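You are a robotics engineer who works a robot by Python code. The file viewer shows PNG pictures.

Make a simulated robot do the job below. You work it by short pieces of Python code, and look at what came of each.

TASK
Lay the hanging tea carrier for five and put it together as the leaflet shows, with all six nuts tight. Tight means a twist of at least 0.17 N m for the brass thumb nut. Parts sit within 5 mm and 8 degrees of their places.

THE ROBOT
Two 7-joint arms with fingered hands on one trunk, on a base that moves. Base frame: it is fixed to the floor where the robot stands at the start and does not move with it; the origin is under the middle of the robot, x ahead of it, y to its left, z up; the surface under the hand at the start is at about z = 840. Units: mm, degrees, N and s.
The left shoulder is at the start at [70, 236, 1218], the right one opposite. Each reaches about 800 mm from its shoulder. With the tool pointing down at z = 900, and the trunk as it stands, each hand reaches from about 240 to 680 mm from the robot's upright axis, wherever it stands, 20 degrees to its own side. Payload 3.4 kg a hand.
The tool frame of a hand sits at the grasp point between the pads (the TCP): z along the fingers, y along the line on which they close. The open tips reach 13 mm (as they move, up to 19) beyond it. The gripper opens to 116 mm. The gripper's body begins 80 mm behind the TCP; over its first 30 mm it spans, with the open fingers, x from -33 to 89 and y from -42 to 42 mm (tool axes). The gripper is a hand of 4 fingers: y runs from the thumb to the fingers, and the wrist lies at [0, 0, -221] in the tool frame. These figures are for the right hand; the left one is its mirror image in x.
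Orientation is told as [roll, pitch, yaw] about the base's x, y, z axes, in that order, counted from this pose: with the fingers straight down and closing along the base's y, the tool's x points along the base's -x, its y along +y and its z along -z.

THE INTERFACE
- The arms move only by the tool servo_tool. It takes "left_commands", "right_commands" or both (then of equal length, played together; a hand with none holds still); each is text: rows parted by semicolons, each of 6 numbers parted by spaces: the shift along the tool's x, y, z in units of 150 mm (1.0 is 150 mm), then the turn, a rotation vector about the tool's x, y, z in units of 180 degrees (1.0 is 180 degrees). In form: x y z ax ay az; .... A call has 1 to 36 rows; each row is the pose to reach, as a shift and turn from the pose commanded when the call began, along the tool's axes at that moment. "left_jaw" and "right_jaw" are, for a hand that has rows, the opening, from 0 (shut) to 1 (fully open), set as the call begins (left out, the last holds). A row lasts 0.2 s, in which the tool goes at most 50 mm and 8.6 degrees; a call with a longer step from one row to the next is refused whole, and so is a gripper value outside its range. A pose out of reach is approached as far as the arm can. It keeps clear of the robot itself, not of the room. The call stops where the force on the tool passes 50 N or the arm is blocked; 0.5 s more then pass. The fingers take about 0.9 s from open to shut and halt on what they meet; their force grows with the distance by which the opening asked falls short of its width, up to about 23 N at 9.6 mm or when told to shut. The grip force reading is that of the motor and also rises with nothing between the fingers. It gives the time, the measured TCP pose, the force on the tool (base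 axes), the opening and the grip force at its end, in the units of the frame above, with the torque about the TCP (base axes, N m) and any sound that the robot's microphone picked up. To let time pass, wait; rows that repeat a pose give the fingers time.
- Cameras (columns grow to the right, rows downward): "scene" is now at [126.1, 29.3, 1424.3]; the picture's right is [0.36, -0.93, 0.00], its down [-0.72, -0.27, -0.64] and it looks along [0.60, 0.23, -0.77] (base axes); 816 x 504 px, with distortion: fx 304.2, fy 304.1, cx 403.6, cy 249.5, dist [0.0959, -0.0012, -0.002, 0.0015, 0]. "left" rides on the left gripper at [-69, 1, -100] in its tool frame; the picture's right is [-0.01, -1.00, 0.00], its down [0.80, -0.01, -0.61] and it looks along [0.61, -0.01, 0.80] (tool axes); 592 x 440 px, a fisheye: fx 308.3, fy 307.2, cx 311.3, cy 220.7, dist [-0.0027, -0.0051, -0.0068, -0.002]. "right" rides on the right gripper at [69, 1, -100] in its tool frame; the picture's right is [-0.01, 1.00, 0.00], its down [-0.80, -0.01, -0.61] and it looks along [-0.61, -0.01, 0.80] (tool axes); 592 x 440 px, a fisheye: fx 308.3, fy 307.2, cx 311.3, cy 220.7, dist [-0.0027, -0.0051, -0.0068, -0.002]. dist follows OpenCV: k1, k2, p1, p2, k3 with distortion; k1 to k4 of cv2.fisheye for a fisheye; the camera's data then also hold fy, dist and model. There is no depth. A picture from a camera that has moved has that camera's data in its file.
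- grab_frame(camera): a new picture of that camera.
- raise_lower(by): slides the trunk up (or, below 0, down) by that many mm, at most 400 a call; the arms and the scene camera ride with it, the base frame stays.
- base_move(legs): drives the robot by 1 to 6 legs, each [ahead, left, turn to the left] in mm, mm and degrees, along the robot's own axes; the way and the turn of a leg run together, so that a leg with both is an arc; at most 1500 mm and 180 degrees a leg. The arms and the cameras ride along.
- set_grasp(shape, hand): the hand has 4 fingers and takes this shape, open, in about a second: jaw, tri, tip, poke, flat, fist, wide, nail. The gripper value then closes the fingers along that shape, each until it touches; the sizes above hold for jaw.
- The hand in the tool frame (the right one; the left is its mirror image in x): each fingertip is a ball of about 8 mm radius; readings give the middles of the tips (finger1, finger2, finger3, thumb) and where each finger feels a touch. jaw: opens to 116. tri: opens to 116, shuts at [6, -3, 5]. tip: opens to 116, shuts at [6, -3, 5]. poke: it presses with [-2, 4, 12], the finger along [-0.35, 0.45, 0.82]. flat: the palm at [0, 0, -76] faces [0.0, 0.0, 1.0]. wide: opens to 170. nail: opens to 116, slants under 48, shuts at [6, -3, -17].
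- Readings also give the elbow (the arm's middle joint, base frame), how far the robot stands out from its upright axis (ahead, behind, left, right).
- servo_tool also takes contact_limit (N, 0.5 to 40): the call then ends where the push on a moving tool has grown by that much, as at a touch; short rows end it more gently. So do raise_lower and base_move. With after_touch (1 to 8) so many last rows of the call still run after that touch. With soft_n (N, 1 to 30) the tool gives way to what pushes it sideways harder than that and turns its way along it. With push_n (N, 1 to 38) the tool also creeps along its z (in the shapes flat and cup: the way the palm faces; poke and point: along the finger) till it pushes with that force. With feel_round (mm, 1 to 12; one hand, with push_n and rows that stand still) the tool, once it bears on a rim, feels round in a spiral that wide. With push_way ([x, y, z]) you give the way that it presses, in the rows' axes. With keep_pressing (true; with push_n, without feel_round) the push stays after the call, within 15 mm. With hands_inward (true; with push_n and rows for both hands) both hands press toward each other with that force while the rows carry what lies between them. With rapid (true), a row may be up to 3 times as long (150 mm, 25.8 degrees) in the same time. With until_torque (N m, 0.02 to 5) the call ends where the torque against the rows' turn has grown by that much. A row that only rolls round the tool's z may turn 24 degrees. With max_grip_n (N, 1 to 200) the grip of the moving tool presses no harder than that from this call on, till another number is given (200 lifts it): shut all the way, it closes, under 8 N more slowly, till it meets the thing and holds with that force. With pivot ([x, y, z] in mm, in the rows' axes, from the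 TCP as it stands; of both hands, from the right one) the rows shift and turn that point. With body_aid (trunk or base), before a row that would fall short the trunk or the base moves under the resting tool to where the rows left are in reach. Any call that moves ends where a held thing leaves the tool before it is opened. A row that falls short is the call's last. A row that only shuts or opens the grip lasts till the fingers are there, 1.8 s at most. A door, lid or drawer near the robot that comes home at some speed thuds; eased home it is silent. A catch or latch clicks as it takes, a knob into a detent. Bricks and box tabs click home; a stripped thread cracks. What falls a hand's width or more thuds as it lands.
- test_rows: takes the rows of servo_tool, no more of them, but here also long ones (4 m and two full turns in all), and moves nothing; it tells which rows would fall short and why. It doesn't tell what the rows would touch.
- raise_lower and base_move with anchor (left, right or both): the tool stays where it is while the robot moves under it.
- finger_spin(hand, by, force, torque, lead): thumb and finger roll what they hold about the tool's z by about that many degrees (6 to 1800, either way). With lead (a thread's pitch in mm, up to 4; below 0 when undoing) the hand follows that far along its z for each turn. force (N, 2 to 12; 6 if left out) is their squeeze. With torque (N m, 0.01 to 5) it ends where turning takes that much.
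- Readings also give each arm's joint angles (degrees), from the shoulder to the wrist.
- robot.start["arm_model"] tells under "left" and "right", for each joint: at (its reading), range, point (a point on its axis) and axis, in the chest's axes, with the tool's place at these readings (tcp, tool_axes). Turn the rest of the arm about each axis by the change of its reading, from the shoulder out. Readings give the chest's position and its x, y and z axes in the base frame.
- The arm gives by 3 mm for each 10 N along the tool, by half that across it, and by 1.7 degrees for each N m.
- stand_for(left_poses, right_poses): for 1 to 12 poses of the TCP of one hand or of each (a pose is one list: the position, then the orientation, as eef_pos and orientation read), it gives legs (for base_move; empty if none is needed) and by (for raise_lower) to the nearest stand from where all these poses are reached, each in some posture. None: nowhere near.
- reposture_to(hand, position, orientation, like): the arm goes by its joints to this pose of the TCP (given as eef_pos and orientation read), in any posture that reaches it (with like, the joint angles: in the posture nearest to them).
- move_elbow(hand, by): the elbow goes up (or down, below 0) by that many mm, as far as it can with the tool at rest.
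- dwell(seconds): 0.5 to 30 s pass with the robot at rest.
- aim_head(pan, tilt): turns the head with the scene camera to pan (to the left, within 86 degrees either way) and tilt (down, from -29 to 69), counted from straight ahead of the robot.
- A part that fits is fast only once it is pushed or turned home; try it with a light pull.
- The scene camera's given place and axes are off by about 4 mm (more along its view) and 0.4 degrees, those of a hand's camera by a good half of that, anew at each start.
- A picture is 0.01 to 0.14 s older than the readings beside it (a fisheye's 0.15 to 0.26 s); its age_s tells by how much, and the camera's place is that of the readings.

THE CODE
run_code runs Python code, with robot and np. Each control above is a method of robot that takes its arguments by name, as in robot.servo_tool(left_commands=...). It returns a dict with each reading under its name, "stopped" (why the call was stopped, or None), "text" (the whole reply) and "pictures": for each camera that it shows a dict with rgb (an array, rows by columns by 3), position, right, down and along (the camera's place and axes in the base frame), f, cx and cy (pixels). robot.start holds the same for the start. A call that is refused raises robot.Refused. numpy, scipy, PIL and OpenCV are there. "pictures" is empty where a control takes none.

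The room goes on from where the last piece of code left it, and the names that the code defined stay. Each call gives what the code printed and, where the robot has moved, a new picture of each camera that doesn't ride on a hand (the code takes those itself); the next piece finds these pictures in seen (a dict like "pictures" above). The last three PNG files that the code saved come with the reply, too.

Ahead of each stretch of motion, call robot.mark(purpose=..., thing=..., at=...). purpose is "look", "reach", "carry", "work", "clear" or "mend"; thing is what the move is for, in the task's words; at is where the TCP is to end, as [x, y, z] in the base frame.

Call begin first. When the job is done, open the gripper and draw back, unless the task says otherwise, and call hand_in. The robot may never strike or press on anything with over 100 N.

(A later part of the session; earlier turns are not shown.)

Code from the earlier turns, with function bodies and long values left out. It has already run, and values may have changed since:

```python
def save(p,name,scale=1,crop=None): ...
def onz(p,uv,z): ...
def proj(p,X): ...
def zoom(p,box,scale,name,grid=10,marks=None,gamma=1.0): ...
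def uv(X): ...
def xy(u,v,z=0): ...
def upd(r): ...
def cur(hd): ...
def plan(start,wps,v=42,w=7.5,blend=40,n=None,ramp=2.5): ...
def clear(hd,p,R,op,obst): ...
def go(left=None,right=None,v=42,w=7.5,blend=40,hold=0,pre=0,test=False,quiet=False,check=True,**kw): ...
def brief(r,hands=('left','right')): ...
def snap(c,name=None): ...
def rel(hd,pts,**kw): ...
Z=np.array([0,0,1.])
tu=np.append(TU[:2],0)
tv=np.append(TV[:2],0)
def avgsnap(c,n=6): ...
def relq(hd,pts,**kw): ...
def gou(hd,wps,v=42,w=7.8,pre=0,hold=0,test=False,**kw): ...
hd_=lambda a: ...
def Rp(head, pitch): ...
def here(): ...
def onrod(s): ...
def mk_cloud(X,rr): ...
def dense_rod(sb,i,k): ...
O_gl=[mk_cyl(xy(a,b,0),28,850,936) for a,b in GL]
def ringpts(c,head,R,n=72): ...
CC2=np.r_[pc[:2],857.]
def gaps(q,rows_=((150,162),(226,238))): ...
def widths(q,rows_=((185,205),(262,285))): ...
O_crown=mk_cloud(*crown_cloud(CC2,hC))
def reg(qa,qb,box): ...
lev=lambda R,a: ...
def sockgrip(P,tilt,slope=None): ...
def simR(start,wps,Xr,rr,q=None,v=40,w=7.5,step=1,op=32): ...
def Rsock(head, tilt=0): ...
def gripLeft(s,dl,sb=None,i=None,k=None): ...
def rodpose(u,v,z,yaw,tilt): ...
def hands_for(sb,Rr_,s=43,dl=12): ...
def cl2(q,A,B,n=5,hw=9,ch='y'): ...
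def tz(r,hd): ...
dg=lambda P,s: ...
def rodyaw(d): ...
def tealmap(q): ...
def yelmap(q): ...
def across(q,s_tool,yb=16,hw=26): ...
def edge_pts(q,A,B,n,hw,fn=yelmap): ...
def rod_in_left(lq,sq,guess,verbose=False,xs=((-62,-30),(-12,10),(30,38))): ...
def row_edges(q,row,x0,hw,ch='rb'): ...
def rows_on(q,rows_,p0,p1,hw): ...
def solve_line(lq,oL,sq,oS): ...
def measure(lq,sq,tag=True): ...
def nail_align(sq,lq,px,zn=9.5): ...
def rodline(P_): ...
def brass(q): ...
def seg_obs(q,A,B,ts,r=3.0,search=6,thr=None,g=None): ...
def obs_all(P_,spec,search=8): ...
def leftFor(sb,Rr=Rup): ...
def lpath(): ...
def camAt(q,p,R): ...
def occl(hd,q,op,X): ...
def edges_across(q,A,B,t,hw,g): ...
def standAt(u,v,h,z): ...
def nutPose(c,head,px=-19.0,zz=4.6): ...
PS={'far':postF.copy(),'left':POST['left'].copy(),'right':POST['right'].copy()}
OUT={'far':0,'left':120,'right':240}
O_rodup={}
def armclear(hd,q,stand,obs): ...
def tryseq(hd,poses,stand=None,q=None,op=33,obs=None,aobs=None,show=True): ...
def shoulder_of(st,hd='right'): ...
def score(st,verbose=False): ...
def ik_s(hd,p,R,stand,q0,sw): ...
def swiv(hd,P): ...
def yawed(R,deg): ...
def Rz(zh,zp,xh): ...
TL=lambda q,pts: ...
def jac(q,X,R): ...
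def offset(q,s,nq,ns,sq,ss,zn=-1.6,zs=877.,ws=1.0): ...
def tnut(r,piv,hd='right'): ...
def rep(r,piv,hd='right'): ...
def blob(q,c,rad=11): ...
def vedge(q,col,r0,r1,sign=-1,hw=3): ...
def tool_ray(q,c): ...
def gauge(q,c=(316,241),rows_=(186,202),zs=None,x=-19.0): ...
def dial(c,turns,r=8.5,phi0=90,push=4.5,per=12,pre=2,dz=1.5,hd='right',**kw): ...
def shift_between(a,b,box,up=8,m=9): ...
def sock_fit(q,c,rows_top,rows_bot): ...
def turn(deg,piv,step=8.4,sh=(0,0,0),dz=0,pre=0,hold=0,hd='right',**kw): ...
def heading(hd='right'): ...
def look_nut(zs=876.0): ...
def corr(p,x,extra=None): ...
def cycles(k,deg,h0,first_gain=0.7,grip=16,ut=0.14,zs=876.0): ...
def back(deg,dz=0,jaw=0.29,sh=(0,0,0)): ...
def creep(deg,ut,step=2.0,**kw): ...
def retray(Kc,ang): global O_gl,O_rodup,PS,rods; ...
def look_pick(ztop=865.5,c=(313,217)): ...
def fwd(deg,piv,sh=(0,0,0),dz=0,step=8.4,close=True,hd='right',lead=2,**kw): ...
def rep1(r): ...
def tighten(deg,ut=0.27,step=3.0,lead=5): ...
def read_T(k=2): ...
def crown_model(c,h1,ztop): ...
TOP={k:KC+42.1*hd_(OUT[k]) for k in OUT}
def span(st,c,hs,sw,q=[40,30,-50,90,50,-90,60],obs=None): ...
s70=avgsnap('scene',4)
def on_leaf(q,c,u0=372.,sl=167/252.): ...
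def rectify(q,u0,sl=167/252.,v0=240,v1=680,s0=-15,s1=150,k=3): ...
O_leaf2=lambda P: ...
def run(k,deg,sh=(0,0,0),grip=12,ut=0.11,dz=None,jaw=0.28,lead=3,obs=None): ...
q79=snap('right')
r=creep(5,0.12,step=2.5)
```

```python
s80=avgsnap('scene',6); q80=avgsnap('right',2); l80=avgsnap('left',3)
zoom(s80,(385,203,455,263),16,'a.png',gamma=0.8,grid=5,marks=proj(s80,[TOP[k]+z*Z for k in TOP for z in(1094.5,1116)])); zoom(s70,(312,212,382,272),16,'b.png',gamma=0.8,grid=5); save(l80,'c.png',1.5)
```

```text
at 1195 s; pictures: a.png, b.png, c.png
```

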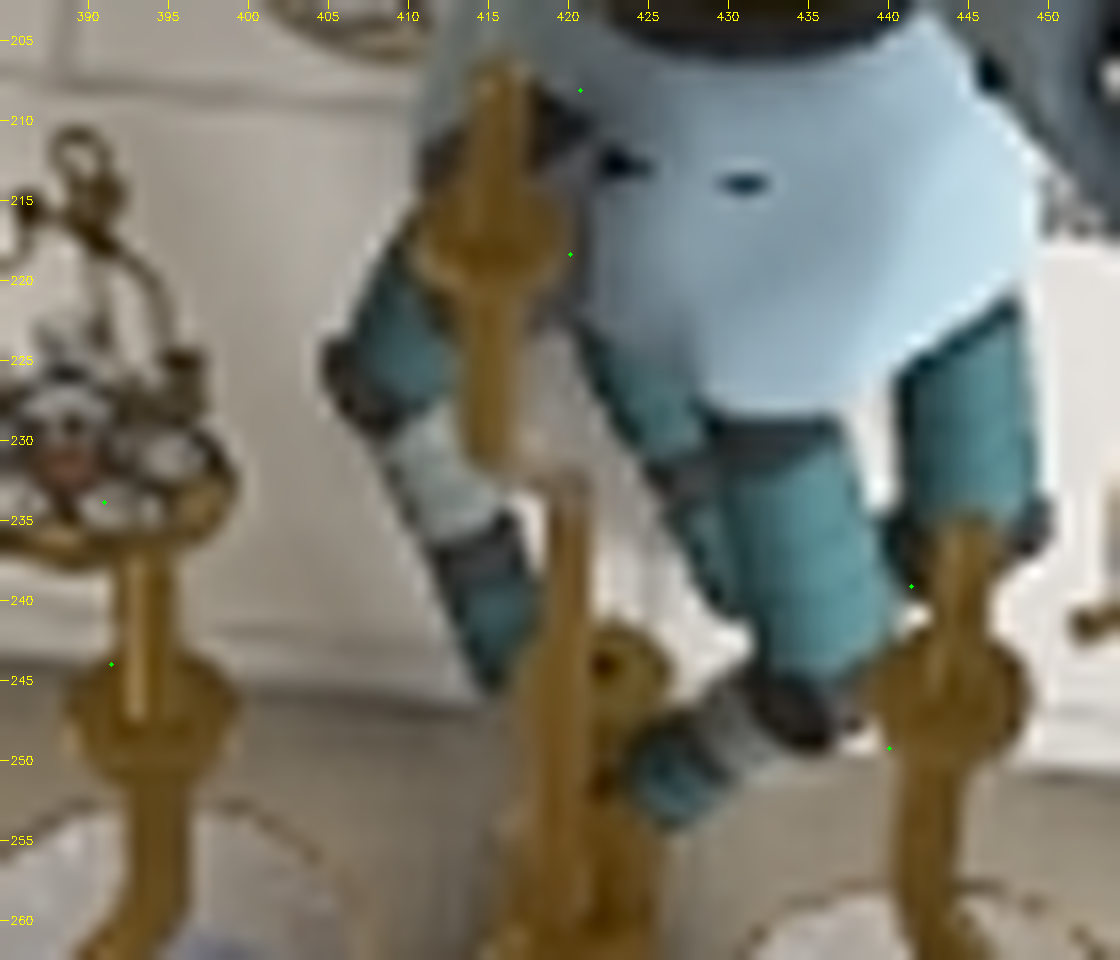

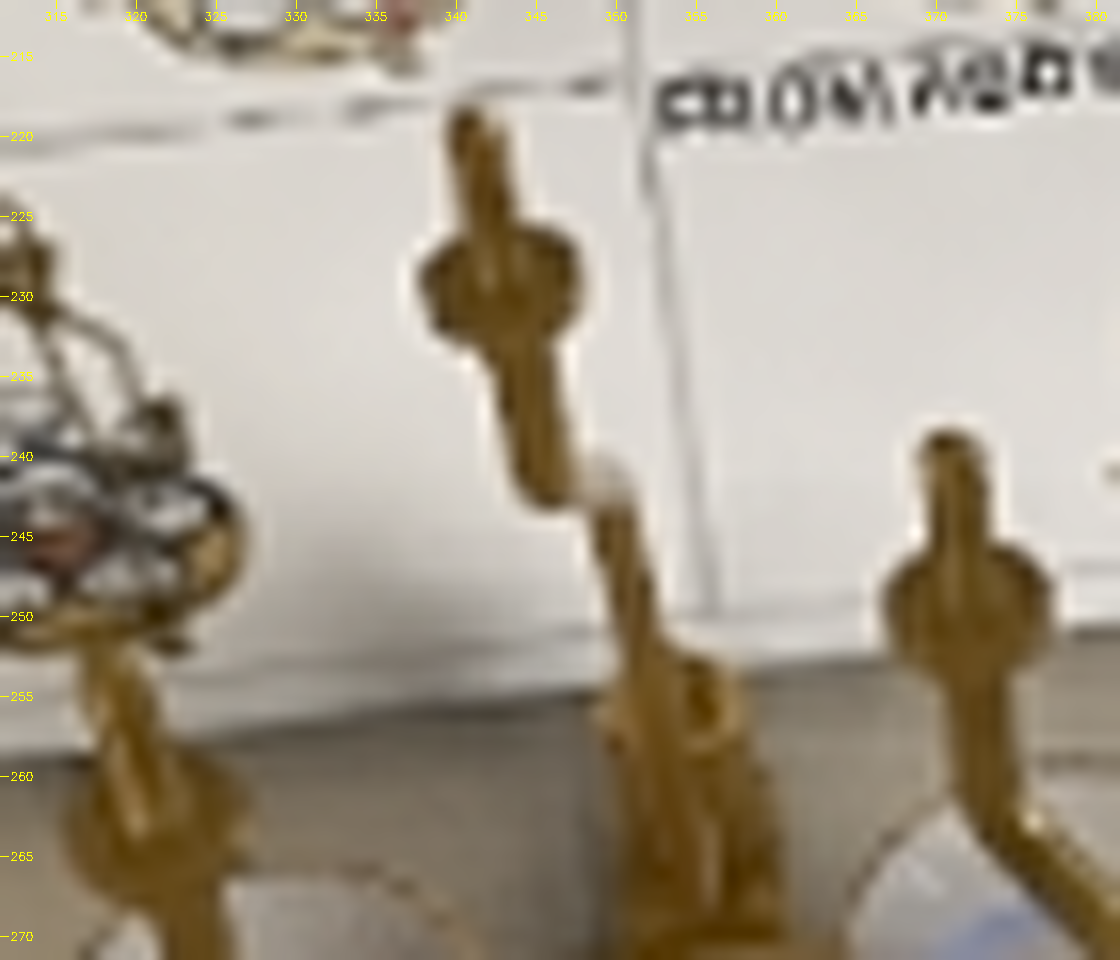

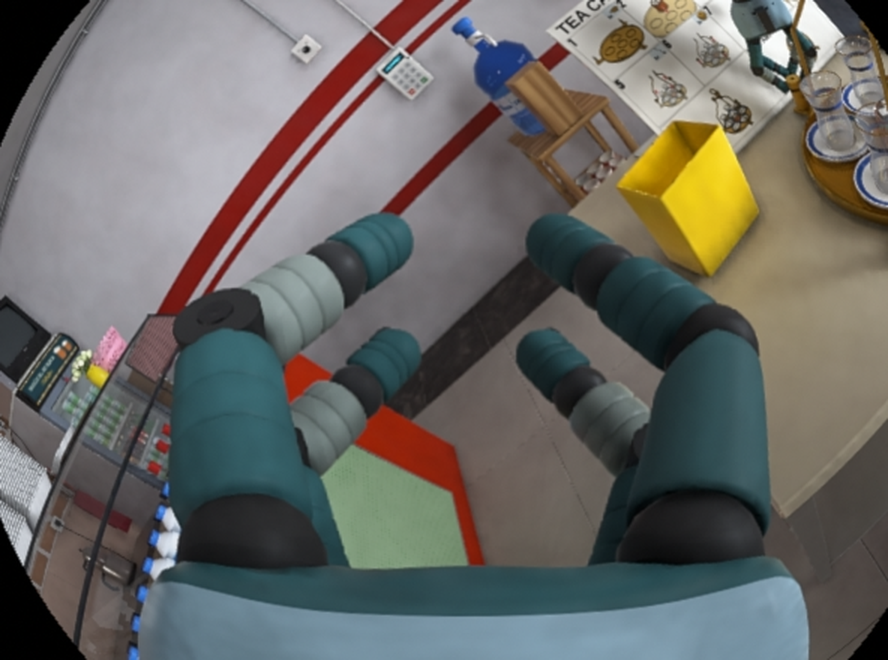

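```python
pR,RR=cur('right'); PS['far']=xy(341.2,458.6,845)
X_,r_=dense_rod(PS['far'],-hd_(-2.5),Z); m=r_<11; O_rodup['far']=mk_cloud(X_[m],r_[m]); rods=list(O_rodup.values())
print(np.round(uv(CC2),1)); hCr=(np.r_[CC2[:2],968],Rp(32.7,0))
wps=[nutPose(xy(343,457,915),-28),nutPose(xy(346,420,945),-5),nutPose(xy(330,300,985),15),(hCr[0]+22*Z,hCr[1]),hCr]
pl=plan((pR,RR),wps,v=42,w=8,blend=20); print(len(pl))
q=tryseq('right',pl,None,None,32,obs=[O_crown,O_rodup['far'],O_rodup['right'],O_gl[2],O_leaf2],aobs=[O_rodup['right'],O_rodup['far']])
ok=all(clear('right',p_,R_,32,[O_crown,O_rodup['far'],O_gl[2],O_leaf2]).min()>4 for p_,R_ in pl); print(ok)
if ok:
    robot.mark(purpose='reach',thing='crown',at=[float(v) for v in np.r_[CC2[:2],921]])
    r=go(right=wps,v=42,w=8,blend=20,pre=1,right_jaw=0.275)
```

```text
[259.5 179.  857. ]
14
[357. 448. 893.] [  50   16  -24   59   29 -104  167] 0.0 hand [202, 15, 151, 35, 5] arm [47, 48] elb [ 118.  266. 1068.]
[358. 448. 906.] [  51   17  -25   60   30 -105  163] 0.0 hand [204, 19, 154, 39, 12] arm [49, 51] elb [ 121.  265. 1073.]
[361. 442. 924.] [  53   18  -25   62   32 -107  156] 0.0 hand [203, 29, 158, 51, 20] arm [56, 60] elb [ 126.  259. 1079.]
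[362. 434. 934.] [  53   20  -26   64   34 -108  148] 0.0 hand [200, 36, 160, 59, 26] arm [65, 69] elb [ 129.  252. 1082.]
[364. 423. 944.] [  53   23  -26   66   36 -110  141] 0.0 hand [190, 36, 157, 66, 32] arm [76, 80] elb [ 132.  242. 1085.]
[362. 401. 956.] [  52   26  -26   70   39 -112  133] 0.0 hand [173, 38, 154, 71, 42] arm [93, 98] elb [ 133.  222. 1085.]
[357. 363. 969.] [  49   33  -23   77   43 -115  127] 0.0 hand [146, 57, 156, 70, 53] arm [121, 127] elb [ 130.  190. 1083.]
[351. 325. 982.] [  47   41  -24   83   51 -115  121] 0.0 hand [121, 91, 165, 85, 62] arm [152, 160] elb [ 127.  152. 1092.]
[337. 289. 990.] [  42   49  -21   90   57 -115  116] 0.0 hand [91, 124, 163, 103, 77] arm [177, 185] elb [ 116.  114. 1097.]
[314. 256. 990.] [  33   56  -15   98   63 -114  113] 0.0 hand [60, 147, 158, 121, 95] arm [193, 202] elb [  95.   76. 1099.]
[291. 223. 990.] [  21   62   -5  105   67 -112  108] 0.0 hand [38, 175, 159, 138, 114] arm [208, 222] elb [  70.   41. 1106.]
[268. 190. 990.] [   4   62   12  111   68 -114  101] 0.0 hand [36, 207, 166, 160, 133] arm [224, 246] elb [  41.   21. 1098.]
[260. 179. 976.] [  -3   60   18  112   66 -113   98] 0.0 hand [29, 218, 166, 163, 133] arm [226, 252] elb [  26.   16. 1089.]
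[260. 179. 968.] [  -4   60   17  112   65 -112   97] 0.0 hand [24, 218, 164, 159, 128] arm [224, 249] elb [  23.   16. 1087.]
True
right pos [557.3, 260.6, 968.0] rpy [0.0, 0.3, -139.6] F [0.7, 0.0, -0.4] T [-0.03, -0.04, -0.01] w 32.9 gf 0.0 q [24, 100, -35, 113, 94, -76, 104]
  t 1199.7 chest z 1217.8 []
at 1200 s; pictures: scene
```

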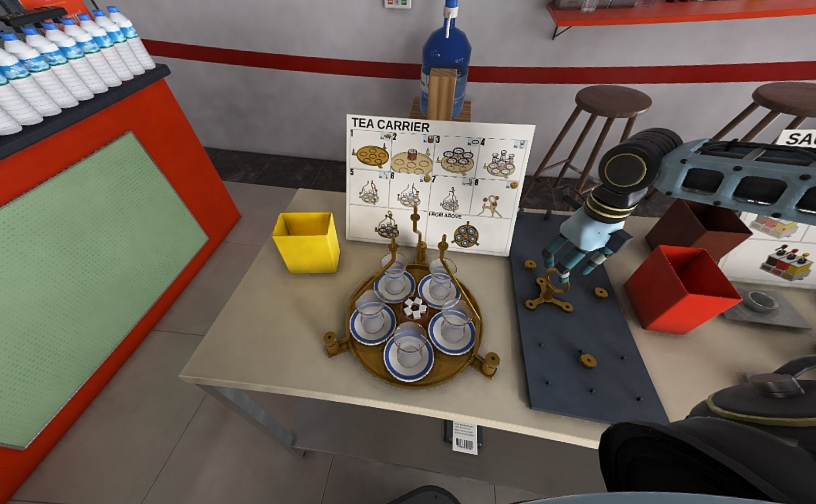

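```python
s81=avgsnap('scene',8); q81=avgsnap('right',4)
zoom(s81,(385,203,455,263),16,'a.png',gamma=0.8,grid=5); zoom(s81,(315,200,515,395),6,'b.png',gamma=0.8,grid=10); save(q81,'c.png',2)
```

```text
at 1200 s; pictures: a.png, b.png, c.png
```

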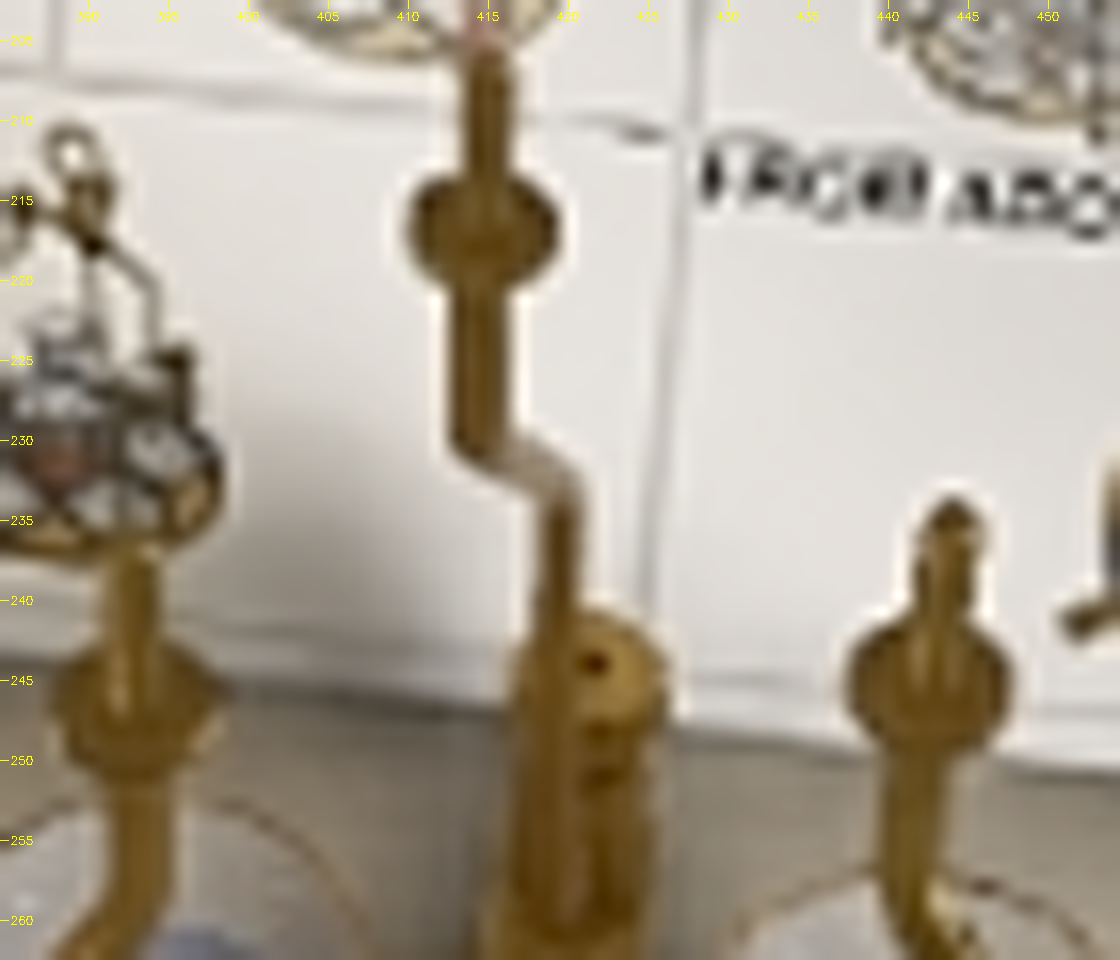

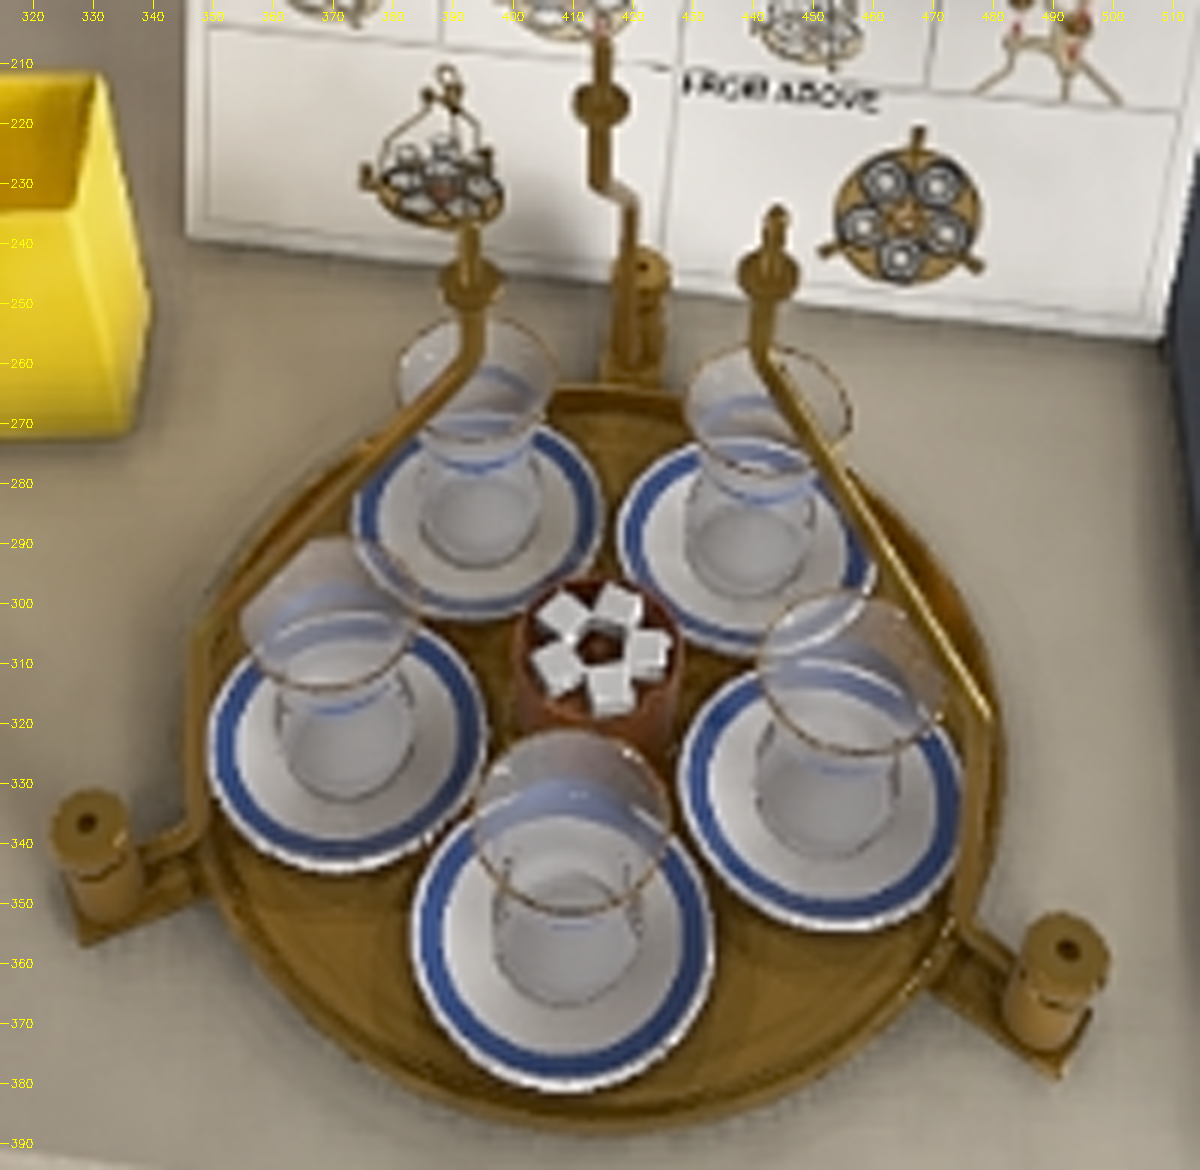

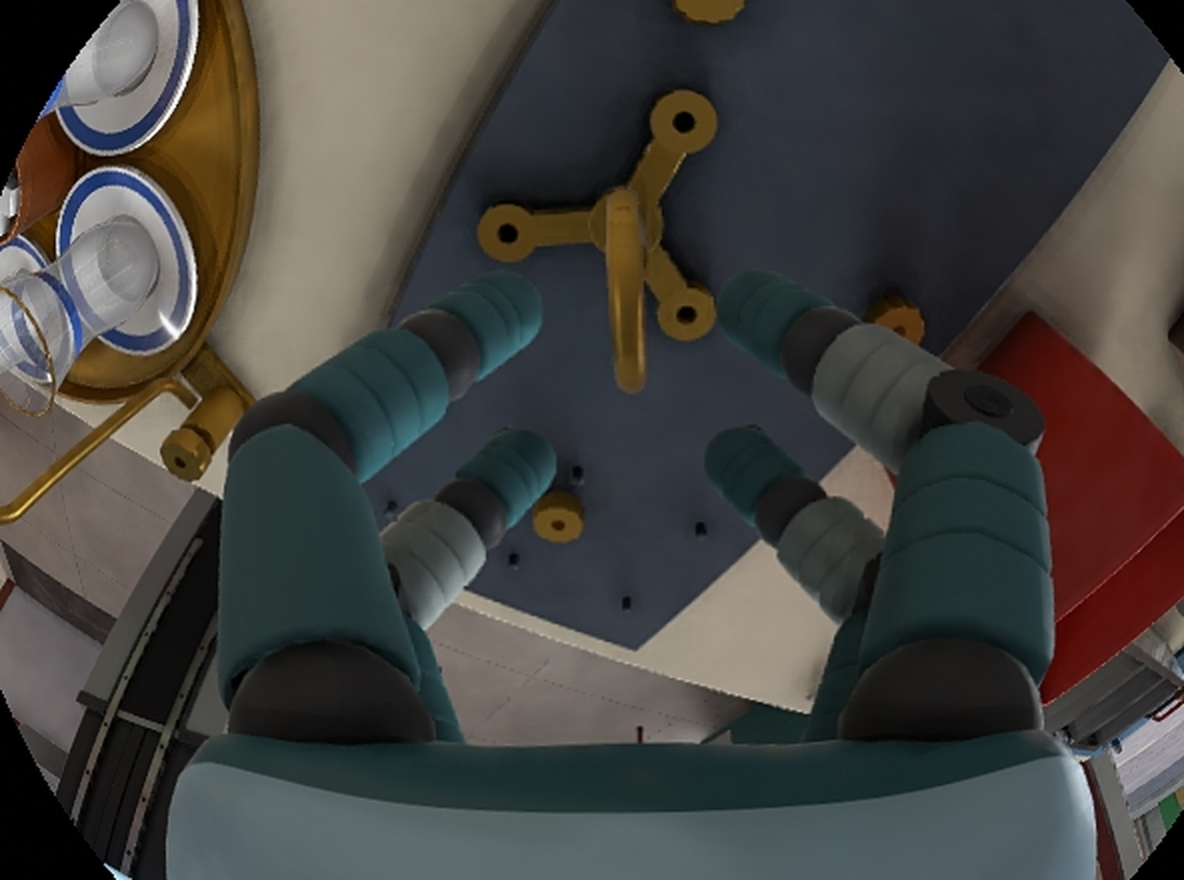

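```python
def tipsrel(s,col,nut,zc=1094.5,zn=893.3):
    C={k:uv(onz(s,col[k],zc)) for k in col}; Np={k:uv(onz(s,nut[k],zn)) for k in nut}
    K_=np.mean(list(Np.values()),0); ang={k:np.degrees(np.arctan2(*(Np[k]-K_)[1::-1])) for k in Np}; a0=np.mean([(ang[k]-OUT[k]+180)%360-180 for k in Np])
    print('tray',np.round(K_,1),'angle %.2f'%a0,'post radii',[round(float(np.hypot(*(Np[k]-K_)[:2])),1) for k in Np])
    Kc=np.mean(list(C.values()),0); print('tips centre - tray centre',np.round((Kc-K_)[:2],1))
    for k in C:
        d=(C[k]-Np[k])[:2]; e=(C[k]-Kc)[:2]; o=np.array([np.cos(np.radians(OUT[k]+a0)),np.sin(np.radians(OUT[k]+a0))]); t=np.array([-o[1],o[0]]); f=(C[k]-K_)[:2]
        print(k,np.round(C[k][:2],1),'reach %.1f'%np.hypot(*d),'rod yaw %.2f'%((np.degrees(np.arctan2(-d[1],-d[0]))-OUT[k]-a0+180)%360-180),'radial/tangential %.1f %.1f'%(f@o,f@t),'about tips centre r %.1f angle %.1f'%(np.hypot(*e),(np.degrees(np.arctan2(e[1],e[0]))-OUT[k]-a0+180)%360-180))
    ks=list(C); print('sides',[round(float(np.linalg.norm(C[ks[i]]-C[ks[(i+1)%3]])),1) for i in range(3)]); return C,Np,K_,a0
COL={'far':(414.7,216.8),'left':(392.9,246.7),'right':(442.5,245.4)}; NH={'far':(421.7,243.9),'left':(328.9,336.7),'right':(492.4,357.9)}
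for zc in(1092,1094.5,1097): C81,N81,K81,a81=tipsrel(s81,COL,NH,zc)
# crown holes
H=[blob(q81,c,9) for c in((253.7,116.2),(341.7,60.3),(343,157))]; Hc=[onz(q81,h_,857) for h_ in H]; print(np.round([uv(h_) for h_ in Hc],1),[round(float(np.linalg.norm(Hc[i]-Hc[(i+1)%3])),1) for i in range(3)])
zoom(q81,(230,35,370,205),6,'a.png',gamma=0.7,marks=H)
```

```text
tray [170.6 459.  893.3] angle 0.65 post radii [173.0, 172.8, 172.2]
tips centre - tray centre [2.2 0.6]
far [215.8 467.8] reach 128.0 rod yaw -3.87 radial/tangential 45.3 8.3 about tips centre r 43.8 angle 10.2
left [144.6 492.2] reach 131.2 rod yaw -2.17 radial/tangential 41.7 5.4 about tips centre r 43.1 angle 10.2
right [158.  418.8] reach 131.2 rod yaw -3.88 radial/tangential 41.2 8.8 about tips centre r 43.4 angle 9.4
sides [75.2, 74.6, 75.8]
tray [170.6 459.  893.3] angle 0.65 post radii [173.0, 172.8, 172.2]
tips centre - tray centre [-0.3  0.4]
far [213.  467.6] reach 130.8 rod yaw -3.68 radial/tangential 42.5 8.0 about tips centre r 43.4 angle 10.2
left [142.4 491.7] reach 130.5 rod yaw -3.13 radial/tangential 42.5 7.6 about tips centre r 42.7 angle 10.2
right [155.6 418.9] reach 130.0 rod yaw -2.98 radial/tangential 42.3 6.6 about tips centre r 43.1 angle 9.4
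sides [74.6, 74.0, 75.2]
tray [170.6 459.  893.3] angle 0.65 post radii [173.0, 172.8, 172.2]
tips centre - tray centre [-2.7  0.1]
far [210.2 467.3] reach 133.5 rod yaw -3.51 radial/tangential 39.7 7.8 about tips centre r 43.1 angle 10.2
left [140.1 491.3] reach 129.9 rod yaw -4.11 radial/tangential 43.3 9.8 about tips centre r 42.4 angle 10.2
right [153.3 419. ] reach 128.9 rod yaw -2.07 radial/tangential 43.4 4.5 about tips centre r 42.8 angle 9.4
sides [74.1, 73.5, 74.7]
[[235.1 213.9 857. ]
 [301.6 182.4 857. ]
 [241.1 140.7 857. ]] [73.5, 73.5, 73.4]
at 1200 s; pictures: a.png
```

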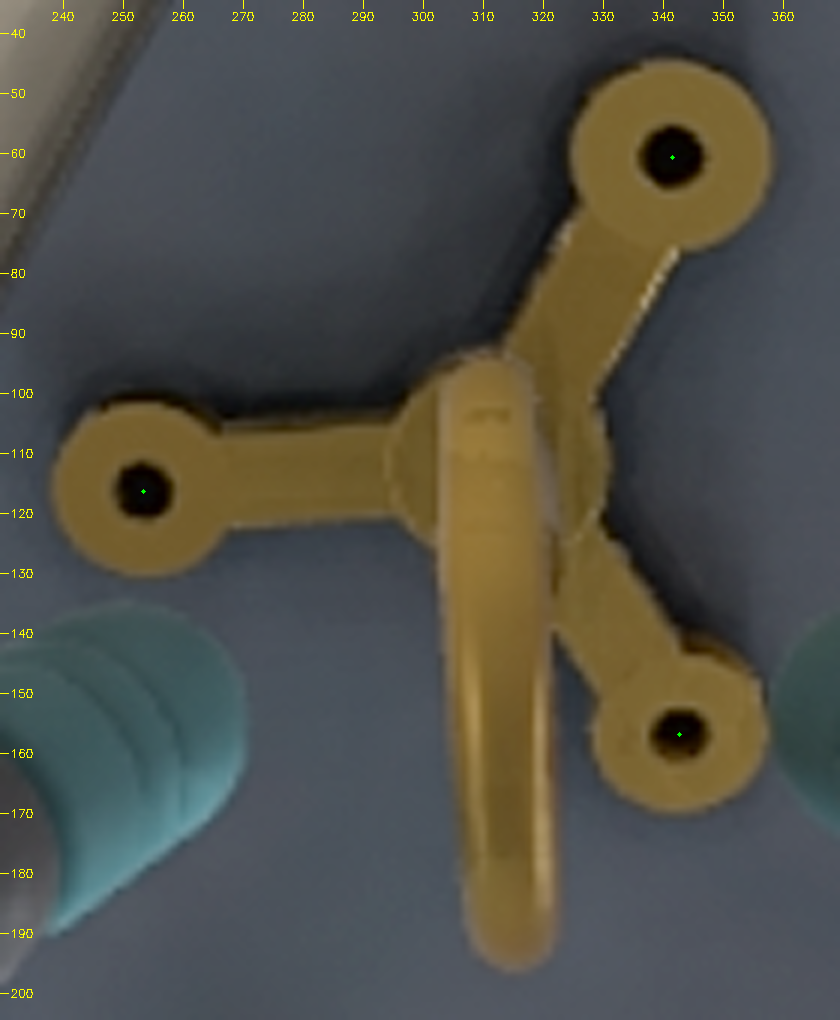

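```python
Cc=np.mean(Hc,0); hc=np.mean([(np.degrees(np.arctan2((h_-Cc)@tv,(h_-Cc)@tu))-a+180)%360-180 for h_,a in zip(Hc,(90,-30,210))]); print(np.round(uv(Cc),1),hc)
pR,RR=cur('right'); rcen=np.r_[Cc[:2],916.5]; t=RR.T@(rcen-pR); print(np.round(t,1),heading())
zoom(q81,(280,80,345,205),8,'a.png',gamma=0.7,marks=proj(q81,ringpts(rcen,hc,24,24)))
sh=t-np.array([0,1.0,4.6]); dh=-(hc-heading()); print(sh,dh)
r=rel('right',[(sh[0]*a,sh[1]*a,sh[2]*b,0,0,dh*a) for a,b in((0.4,0.15),(0.85,0.45),(1,0.8),(1,1))],right_jaw=0.22)
```

```text
[259.3 179.  857. ] 34.63367959375819
[ 2.6  1.1 51.5] 32.20000000000002
[ 2.6  0.1 46.9] -2.4336795937581712
right pos [560.3, 263.4, 920.1] rpy [0.0, 0.2, -137.2] F [0.1, 0.0, 0.2] T [-0.01, 0.0, -0.01] w 25.8 gf 0.1 q [21, 95, -37, 111, 88, -73, 102]
  t 1202.0 chest z 1217.8 []
at 1202 s; pictures: scene, a.png
```

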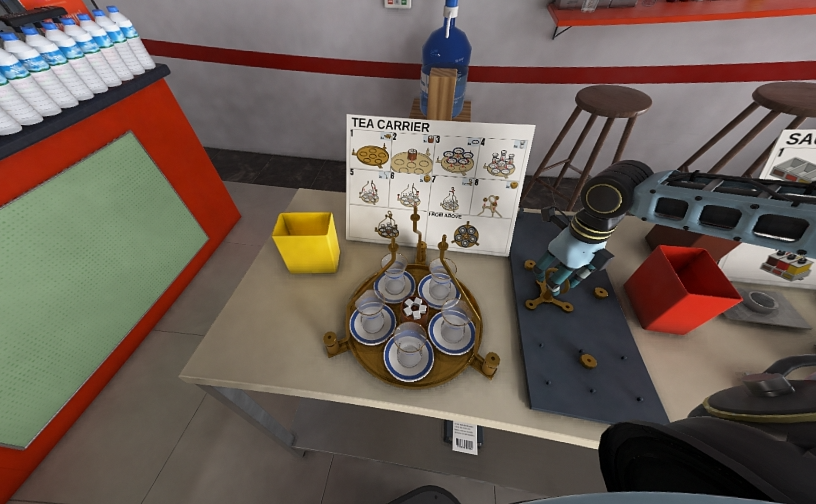

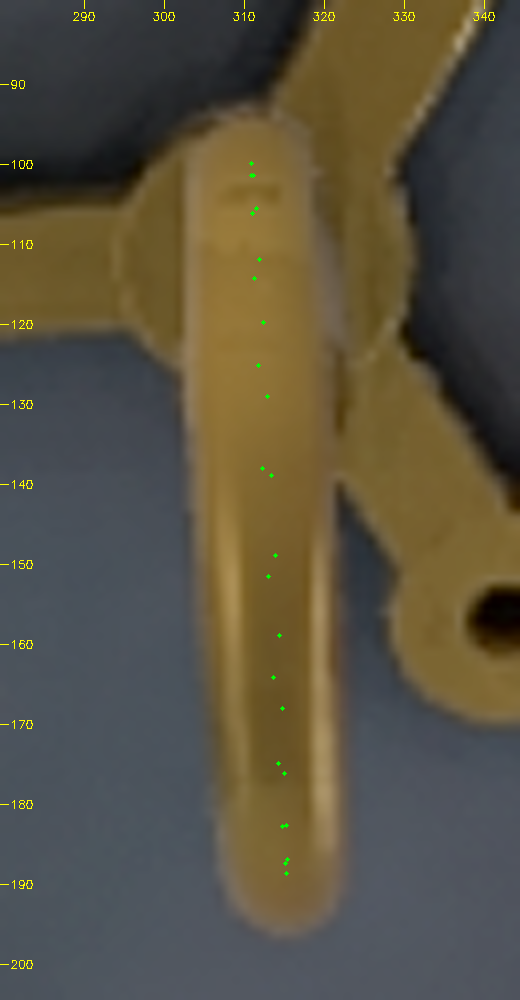

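```python
q82=avgsnap('right',4); s82=avgsnap('scene',4); pR,RR=cur('right')
zoom(q82,(200,50,430,310),4,'a.png',gamma=0.7,marks=proj(q82,np.vstack([ringpts(rcen,hc,24,24),Hc]))); zoom(s82,(515,230,605,320),10,'b.png',gamma=0.7,marks=proj(s82,ringpts(rcen,hc,24,24)))
print(np.round(RR.T@(rcen-pR),1))
```

```text
[-1.3  1.3  3.6]
at 1202 s; pictures: a.png, b.png
```

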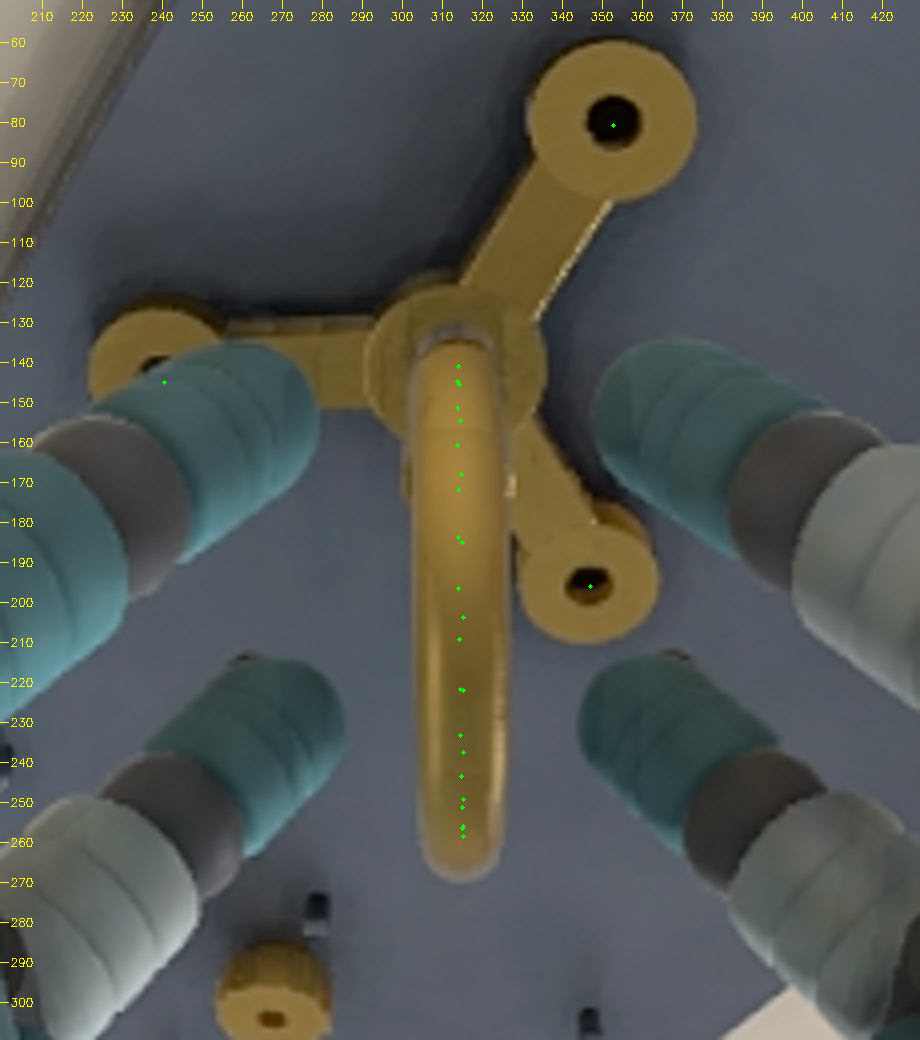

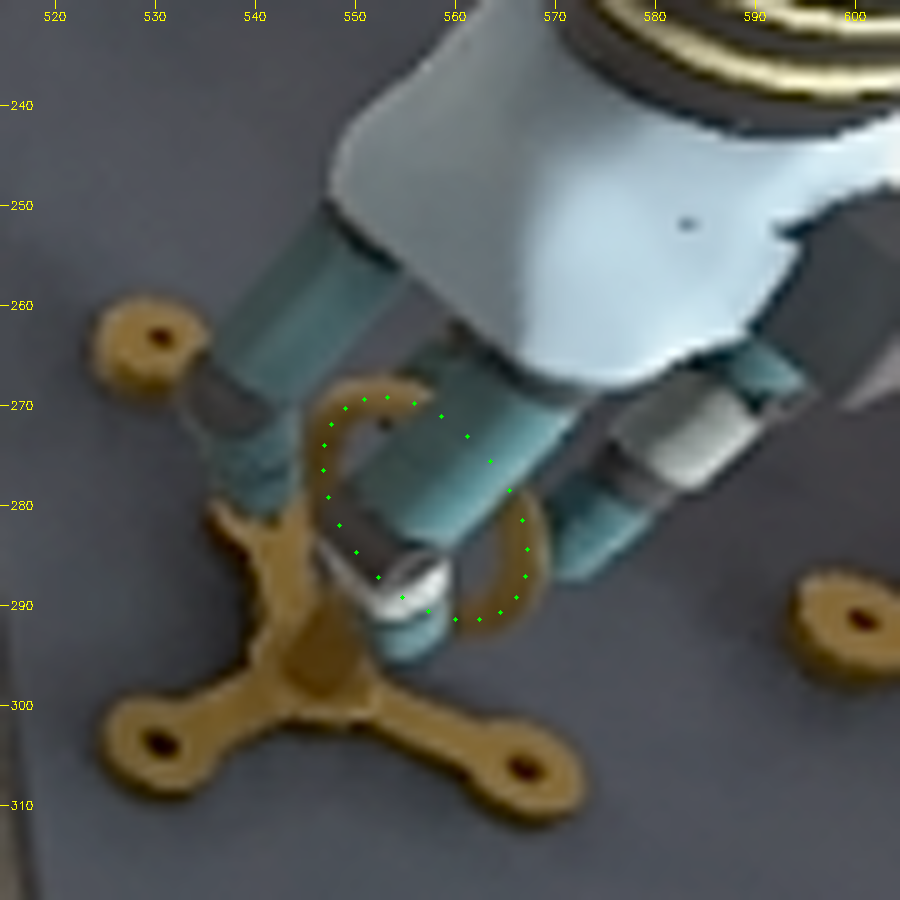

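```python
KT=xy(*np.mean([C81[k][:2] for k in C81],0)); C81,N81,K81,a81=tipsrel(s81,COL,NH,1094.5); KT=xy(*np.mean([C81[k][:2] for k in C81],0))
hfin=270+a81+9.9; st=standAt(*here(),1388)
start=(pR+170*Z,RR)
wpC=[(xy(250,200,1160),Rp(80,0)),(xy(225,280,1205),Rp(150,0)),(xy(190,400,1208),Rp(225,0)),(KT+1200*Z,Rp(hfin,0))]
pl=plan(start,wpC,v=42,w=8.2); print(len(pl))
q=tryseq('right',pl[2::3]+[(KT+1166*Z,Rp(hfin,0)),(KT+1166*Z,Rp(hfin-12,0))],st,None,6,obs=rods,aobs=rods)
r=relq('right',[(-0.7,0,0)]*6,right_jaw=0.0,max_grip_n=14); brief(r,['right']); print(r['right_fingertips'])
```

```text
tray [170.6 459.  893.3] angle 0.65 post radii [173.0, 172.8, 172.2]
tips centre - tray centre [-0.3  0.4]
far [213.  467.6] reach 130.8 rod yaw -3.68 radial/tangential 42.5 8.0 about tips centre r 43.4 angle 10.2
left [142.4 491.7] reach 130.5 rod yaw -3.13 radial/tangential 42.5 7.6 about tips centre r 42.7 angle 10.2
right [155.6 418.9] reach 130.0 rod yaw -2.98 radial/tangential 42.3 6.6 about tips centre r 43.1 angle 9.4
sides [74.6, 74.0, 75.2]
33
[ 257.  187. 1112.] [ 22  97 -36 113  91 -75  89] 0.0 hand [225, 266, 198] arm [307, 342, 286] elb [  39.  -12. 1411.]
[ 251.  200. 1148.] [ 25  97 -32 116  93 -81  67] 0.0 hand [225, 265, 196] arm [319, 351, 300] elb [  37.  -13. 1415.]
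[ 244.  221. 1171.] [ 27  93 -28 118  92 -88  47] 0.0 hand [215, 249, 191] arm [320, 350, 303] elb [  44.  -10. 1400.]
[ 235.  247. 1187.] [ 32  85 -27 119  89 -97  28] 0.0 hand [195, 237, 171] arm [315, 342, 300] elb [  59.    1. 1372.]
[ 226.  277. 1199.] [  39   77  -28  120   87 -105   10] 0.0 hand [171, 209, 146] arm [309, 332, 295] elb [  79.   22. 1345.]
[ 216.  312. 1206.] [  45   68  -32  121   84 -110   -8] 0.0 hand [150, 181, 122] arm [297, 317, 284] elb [ 100.   49. 1324.]
[ 205.  350. 1207.] [  50   60  -37  120   82 -114  -26] 0.0 hand [119, 152, 99] arm [283, 299, 266] elb [ 119.   83. 1309.]
[ 194.  385. 1207.] [  56   54  -43  119   80 -115  -45] 0.0 hand [92, 123, 83] arm [269, 282, 250] elb [ 134.  114. 1305.]
[ 184.  417. 1205.] [  59   48  -48  117   79 -115  -64] 0.0 hand [80, 95, 74] arm [256, 266, 236] elb [ 144.  142. 1303.]
[ 175.  444. 1202.] [  62   43  -52  115   78 -114  -86] 0.0 hand [72, 76, 69] arm [244, 253, 224] elb [ 150.  165. 1303.]
[ 170.  459. 1200.] [  63   41  -54  113   78 -114  -98] 0.0 hand [74, 69, 69] arm [238, 246, 217] elb [ 153.  179. 1304.]
[ 170.  459. 1166.] [  60   42  -56  114   74 -110 -100] 0.0 hand [44, 37, 37] arm [214, 219, 196] elb [ 147.  171. 1292.]
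[ 170.  459. 1166.] [  59   41  -55  114   73 -110  -88] 0.0 hand [43, 37, 37] arm [213, 219, 195] elb [ 146.  172. 1289.]
right pos [558.8, 262.4, 919.5] rpy [0.0, 0.2, -137.2] F [-0.2, -0.8, 0.5] T [-0.05, 0.01, -0.01] w 1.6 gf 13.8 q [21, 95, -38, 111, 88, -72, 102]
  t 1204.2 chest z 1217.8 ['right_touch: [[22.0, 3.9, 4.1], [-20.4, 4.0, 5.6], [-20.9, -3.0, 5.2], [21.6, -1.8, 4.1]]']
[[18.8, 8.9, 4.0], [-18.9, 8.4, 4.7], [-18.6, -7.7, 3.7], [17.6, -6.2, 4.0]]
at 1204 s; pictures: scene
```

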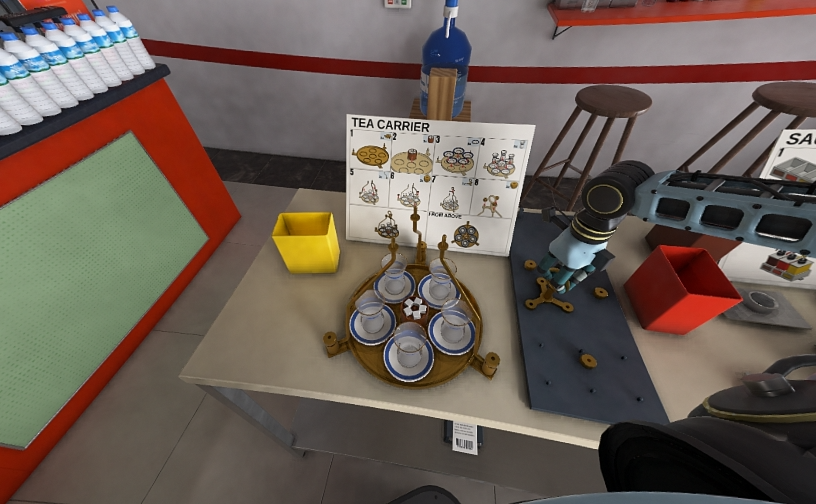

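```python
robot.mark(purpose='carry',thing='crown onto the rod tops',at=[float(v) for v in KT+1166*Z])
r=upd(robot.raise_lower(by=170)); brief(r,['right']); print(r['right_fingertips'])
```

```text
right pos [557.8, 262.5, 1089.1] rpy [0.0, 0.2, -137.2] F [-0.3, 0.2, -2.6] T [0.01, 0.02, 0.0] w 1.6 gf 14.1 q [22, 95, -39, 111, 88, -72, 102]
  t 1206.7 chest z 1387.5 ['right_touch: [[22.1, 4.4, 4.1], [-20.9, 4.4, 5.3], [-21.6, -3.2, 4.5], [21.0, -2.1, 4.5]]']
[[18.8, 8.9, 4.0], [-18.9, 8.4, 4.7], [-18.6, -7.7, 3.7], [17.6, -6.2, 4.0]]
at 1207 s; pictures: scene
```

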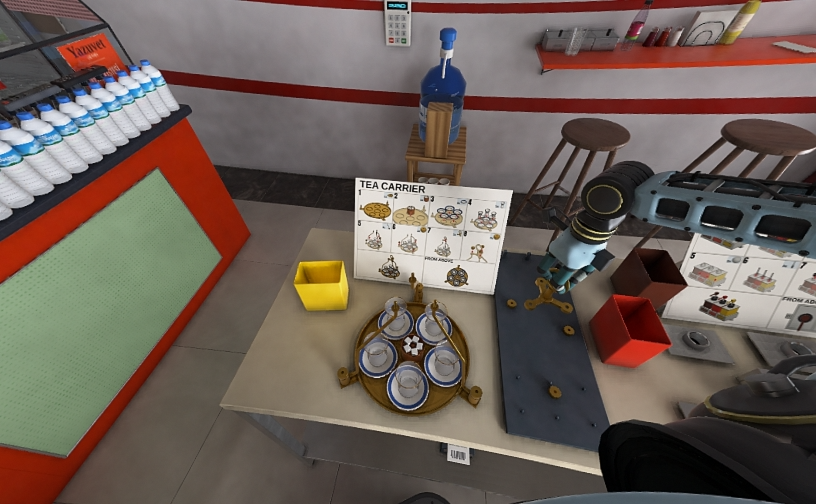

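```python
q83=avgsnap('right',4); s83=avgsnap('scene',6)
zoom(q83,(200,50,430,310),4,'a.png',gamma=0.7); zoom(s83,(360,200,660,440),4,'b.png',gamma=0.7)
```

```text
at 1207 s; pictures: a.png, b.png
```

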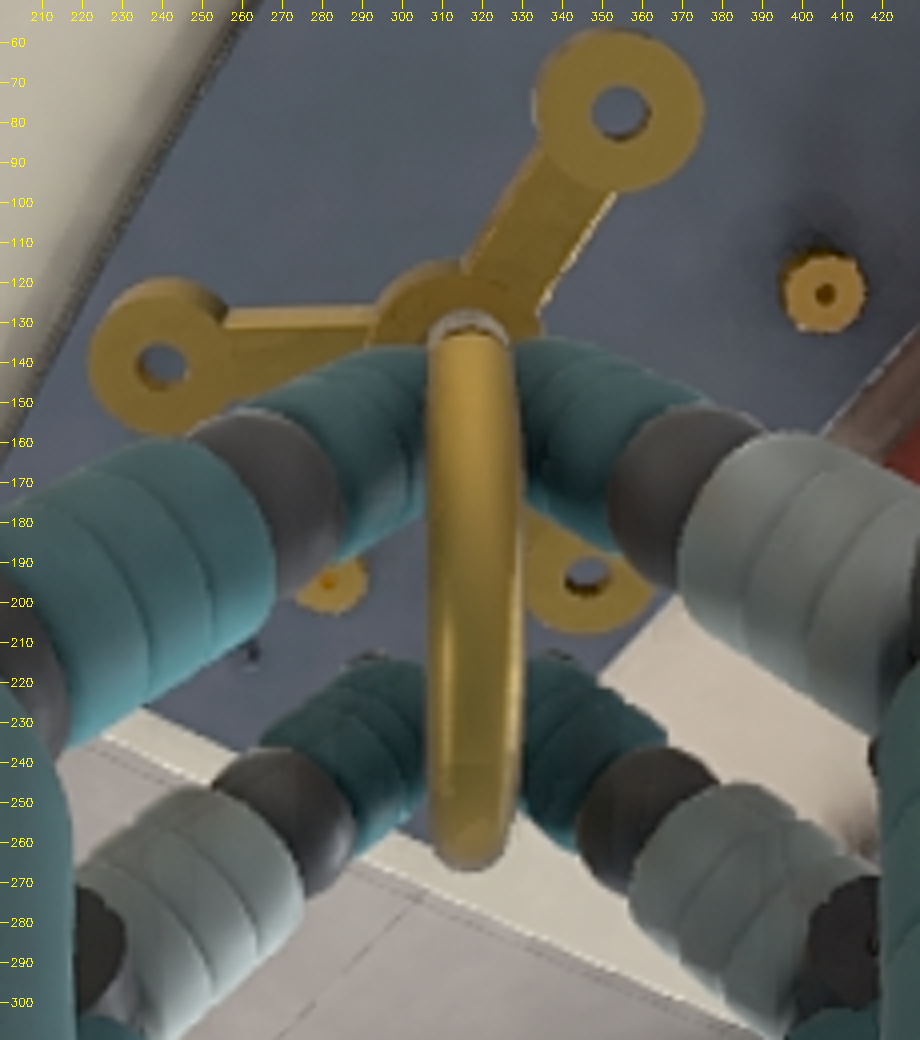

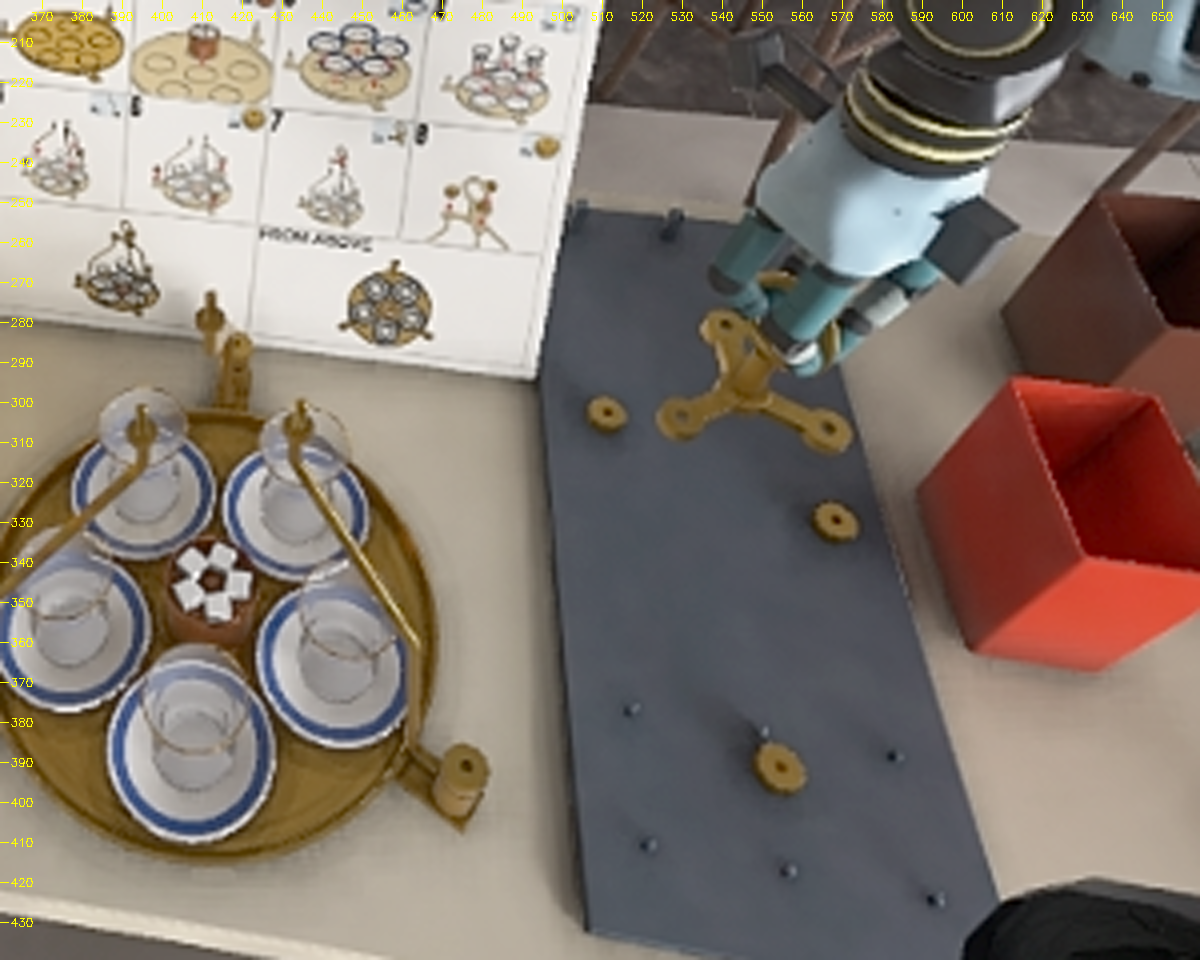

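```python
r=gou('right',wpC,v=42,w=8.2); print(r['right_fingertips'],heading())
```

```text
right pos [432.0, 524.2, 1200.2] rpy [0.1, 0.1, 108.6] F [0.5, 0.0, -2.0] T [-0.01, -0.04, -0.04] w 1.2 gf 14.0 q [78, 46, -70, 113, 87, -104, -97]
  t 1214.8 chest z 1386.0 ['right_touch: [[22.8, 4.1, 2.7], [-20.7, 3.8, 4.6], [-20.6, -3.1, 3.8], [21.3, -3.5, 4.5]]']
[[19.8, 8.6, 2.9], [-18.9, 8.4, 4.7], [-18.6, -7.7, 3.7], [19.1, -6.1, 4.4]] 280.4
at 1215 s; pictures: scene
```

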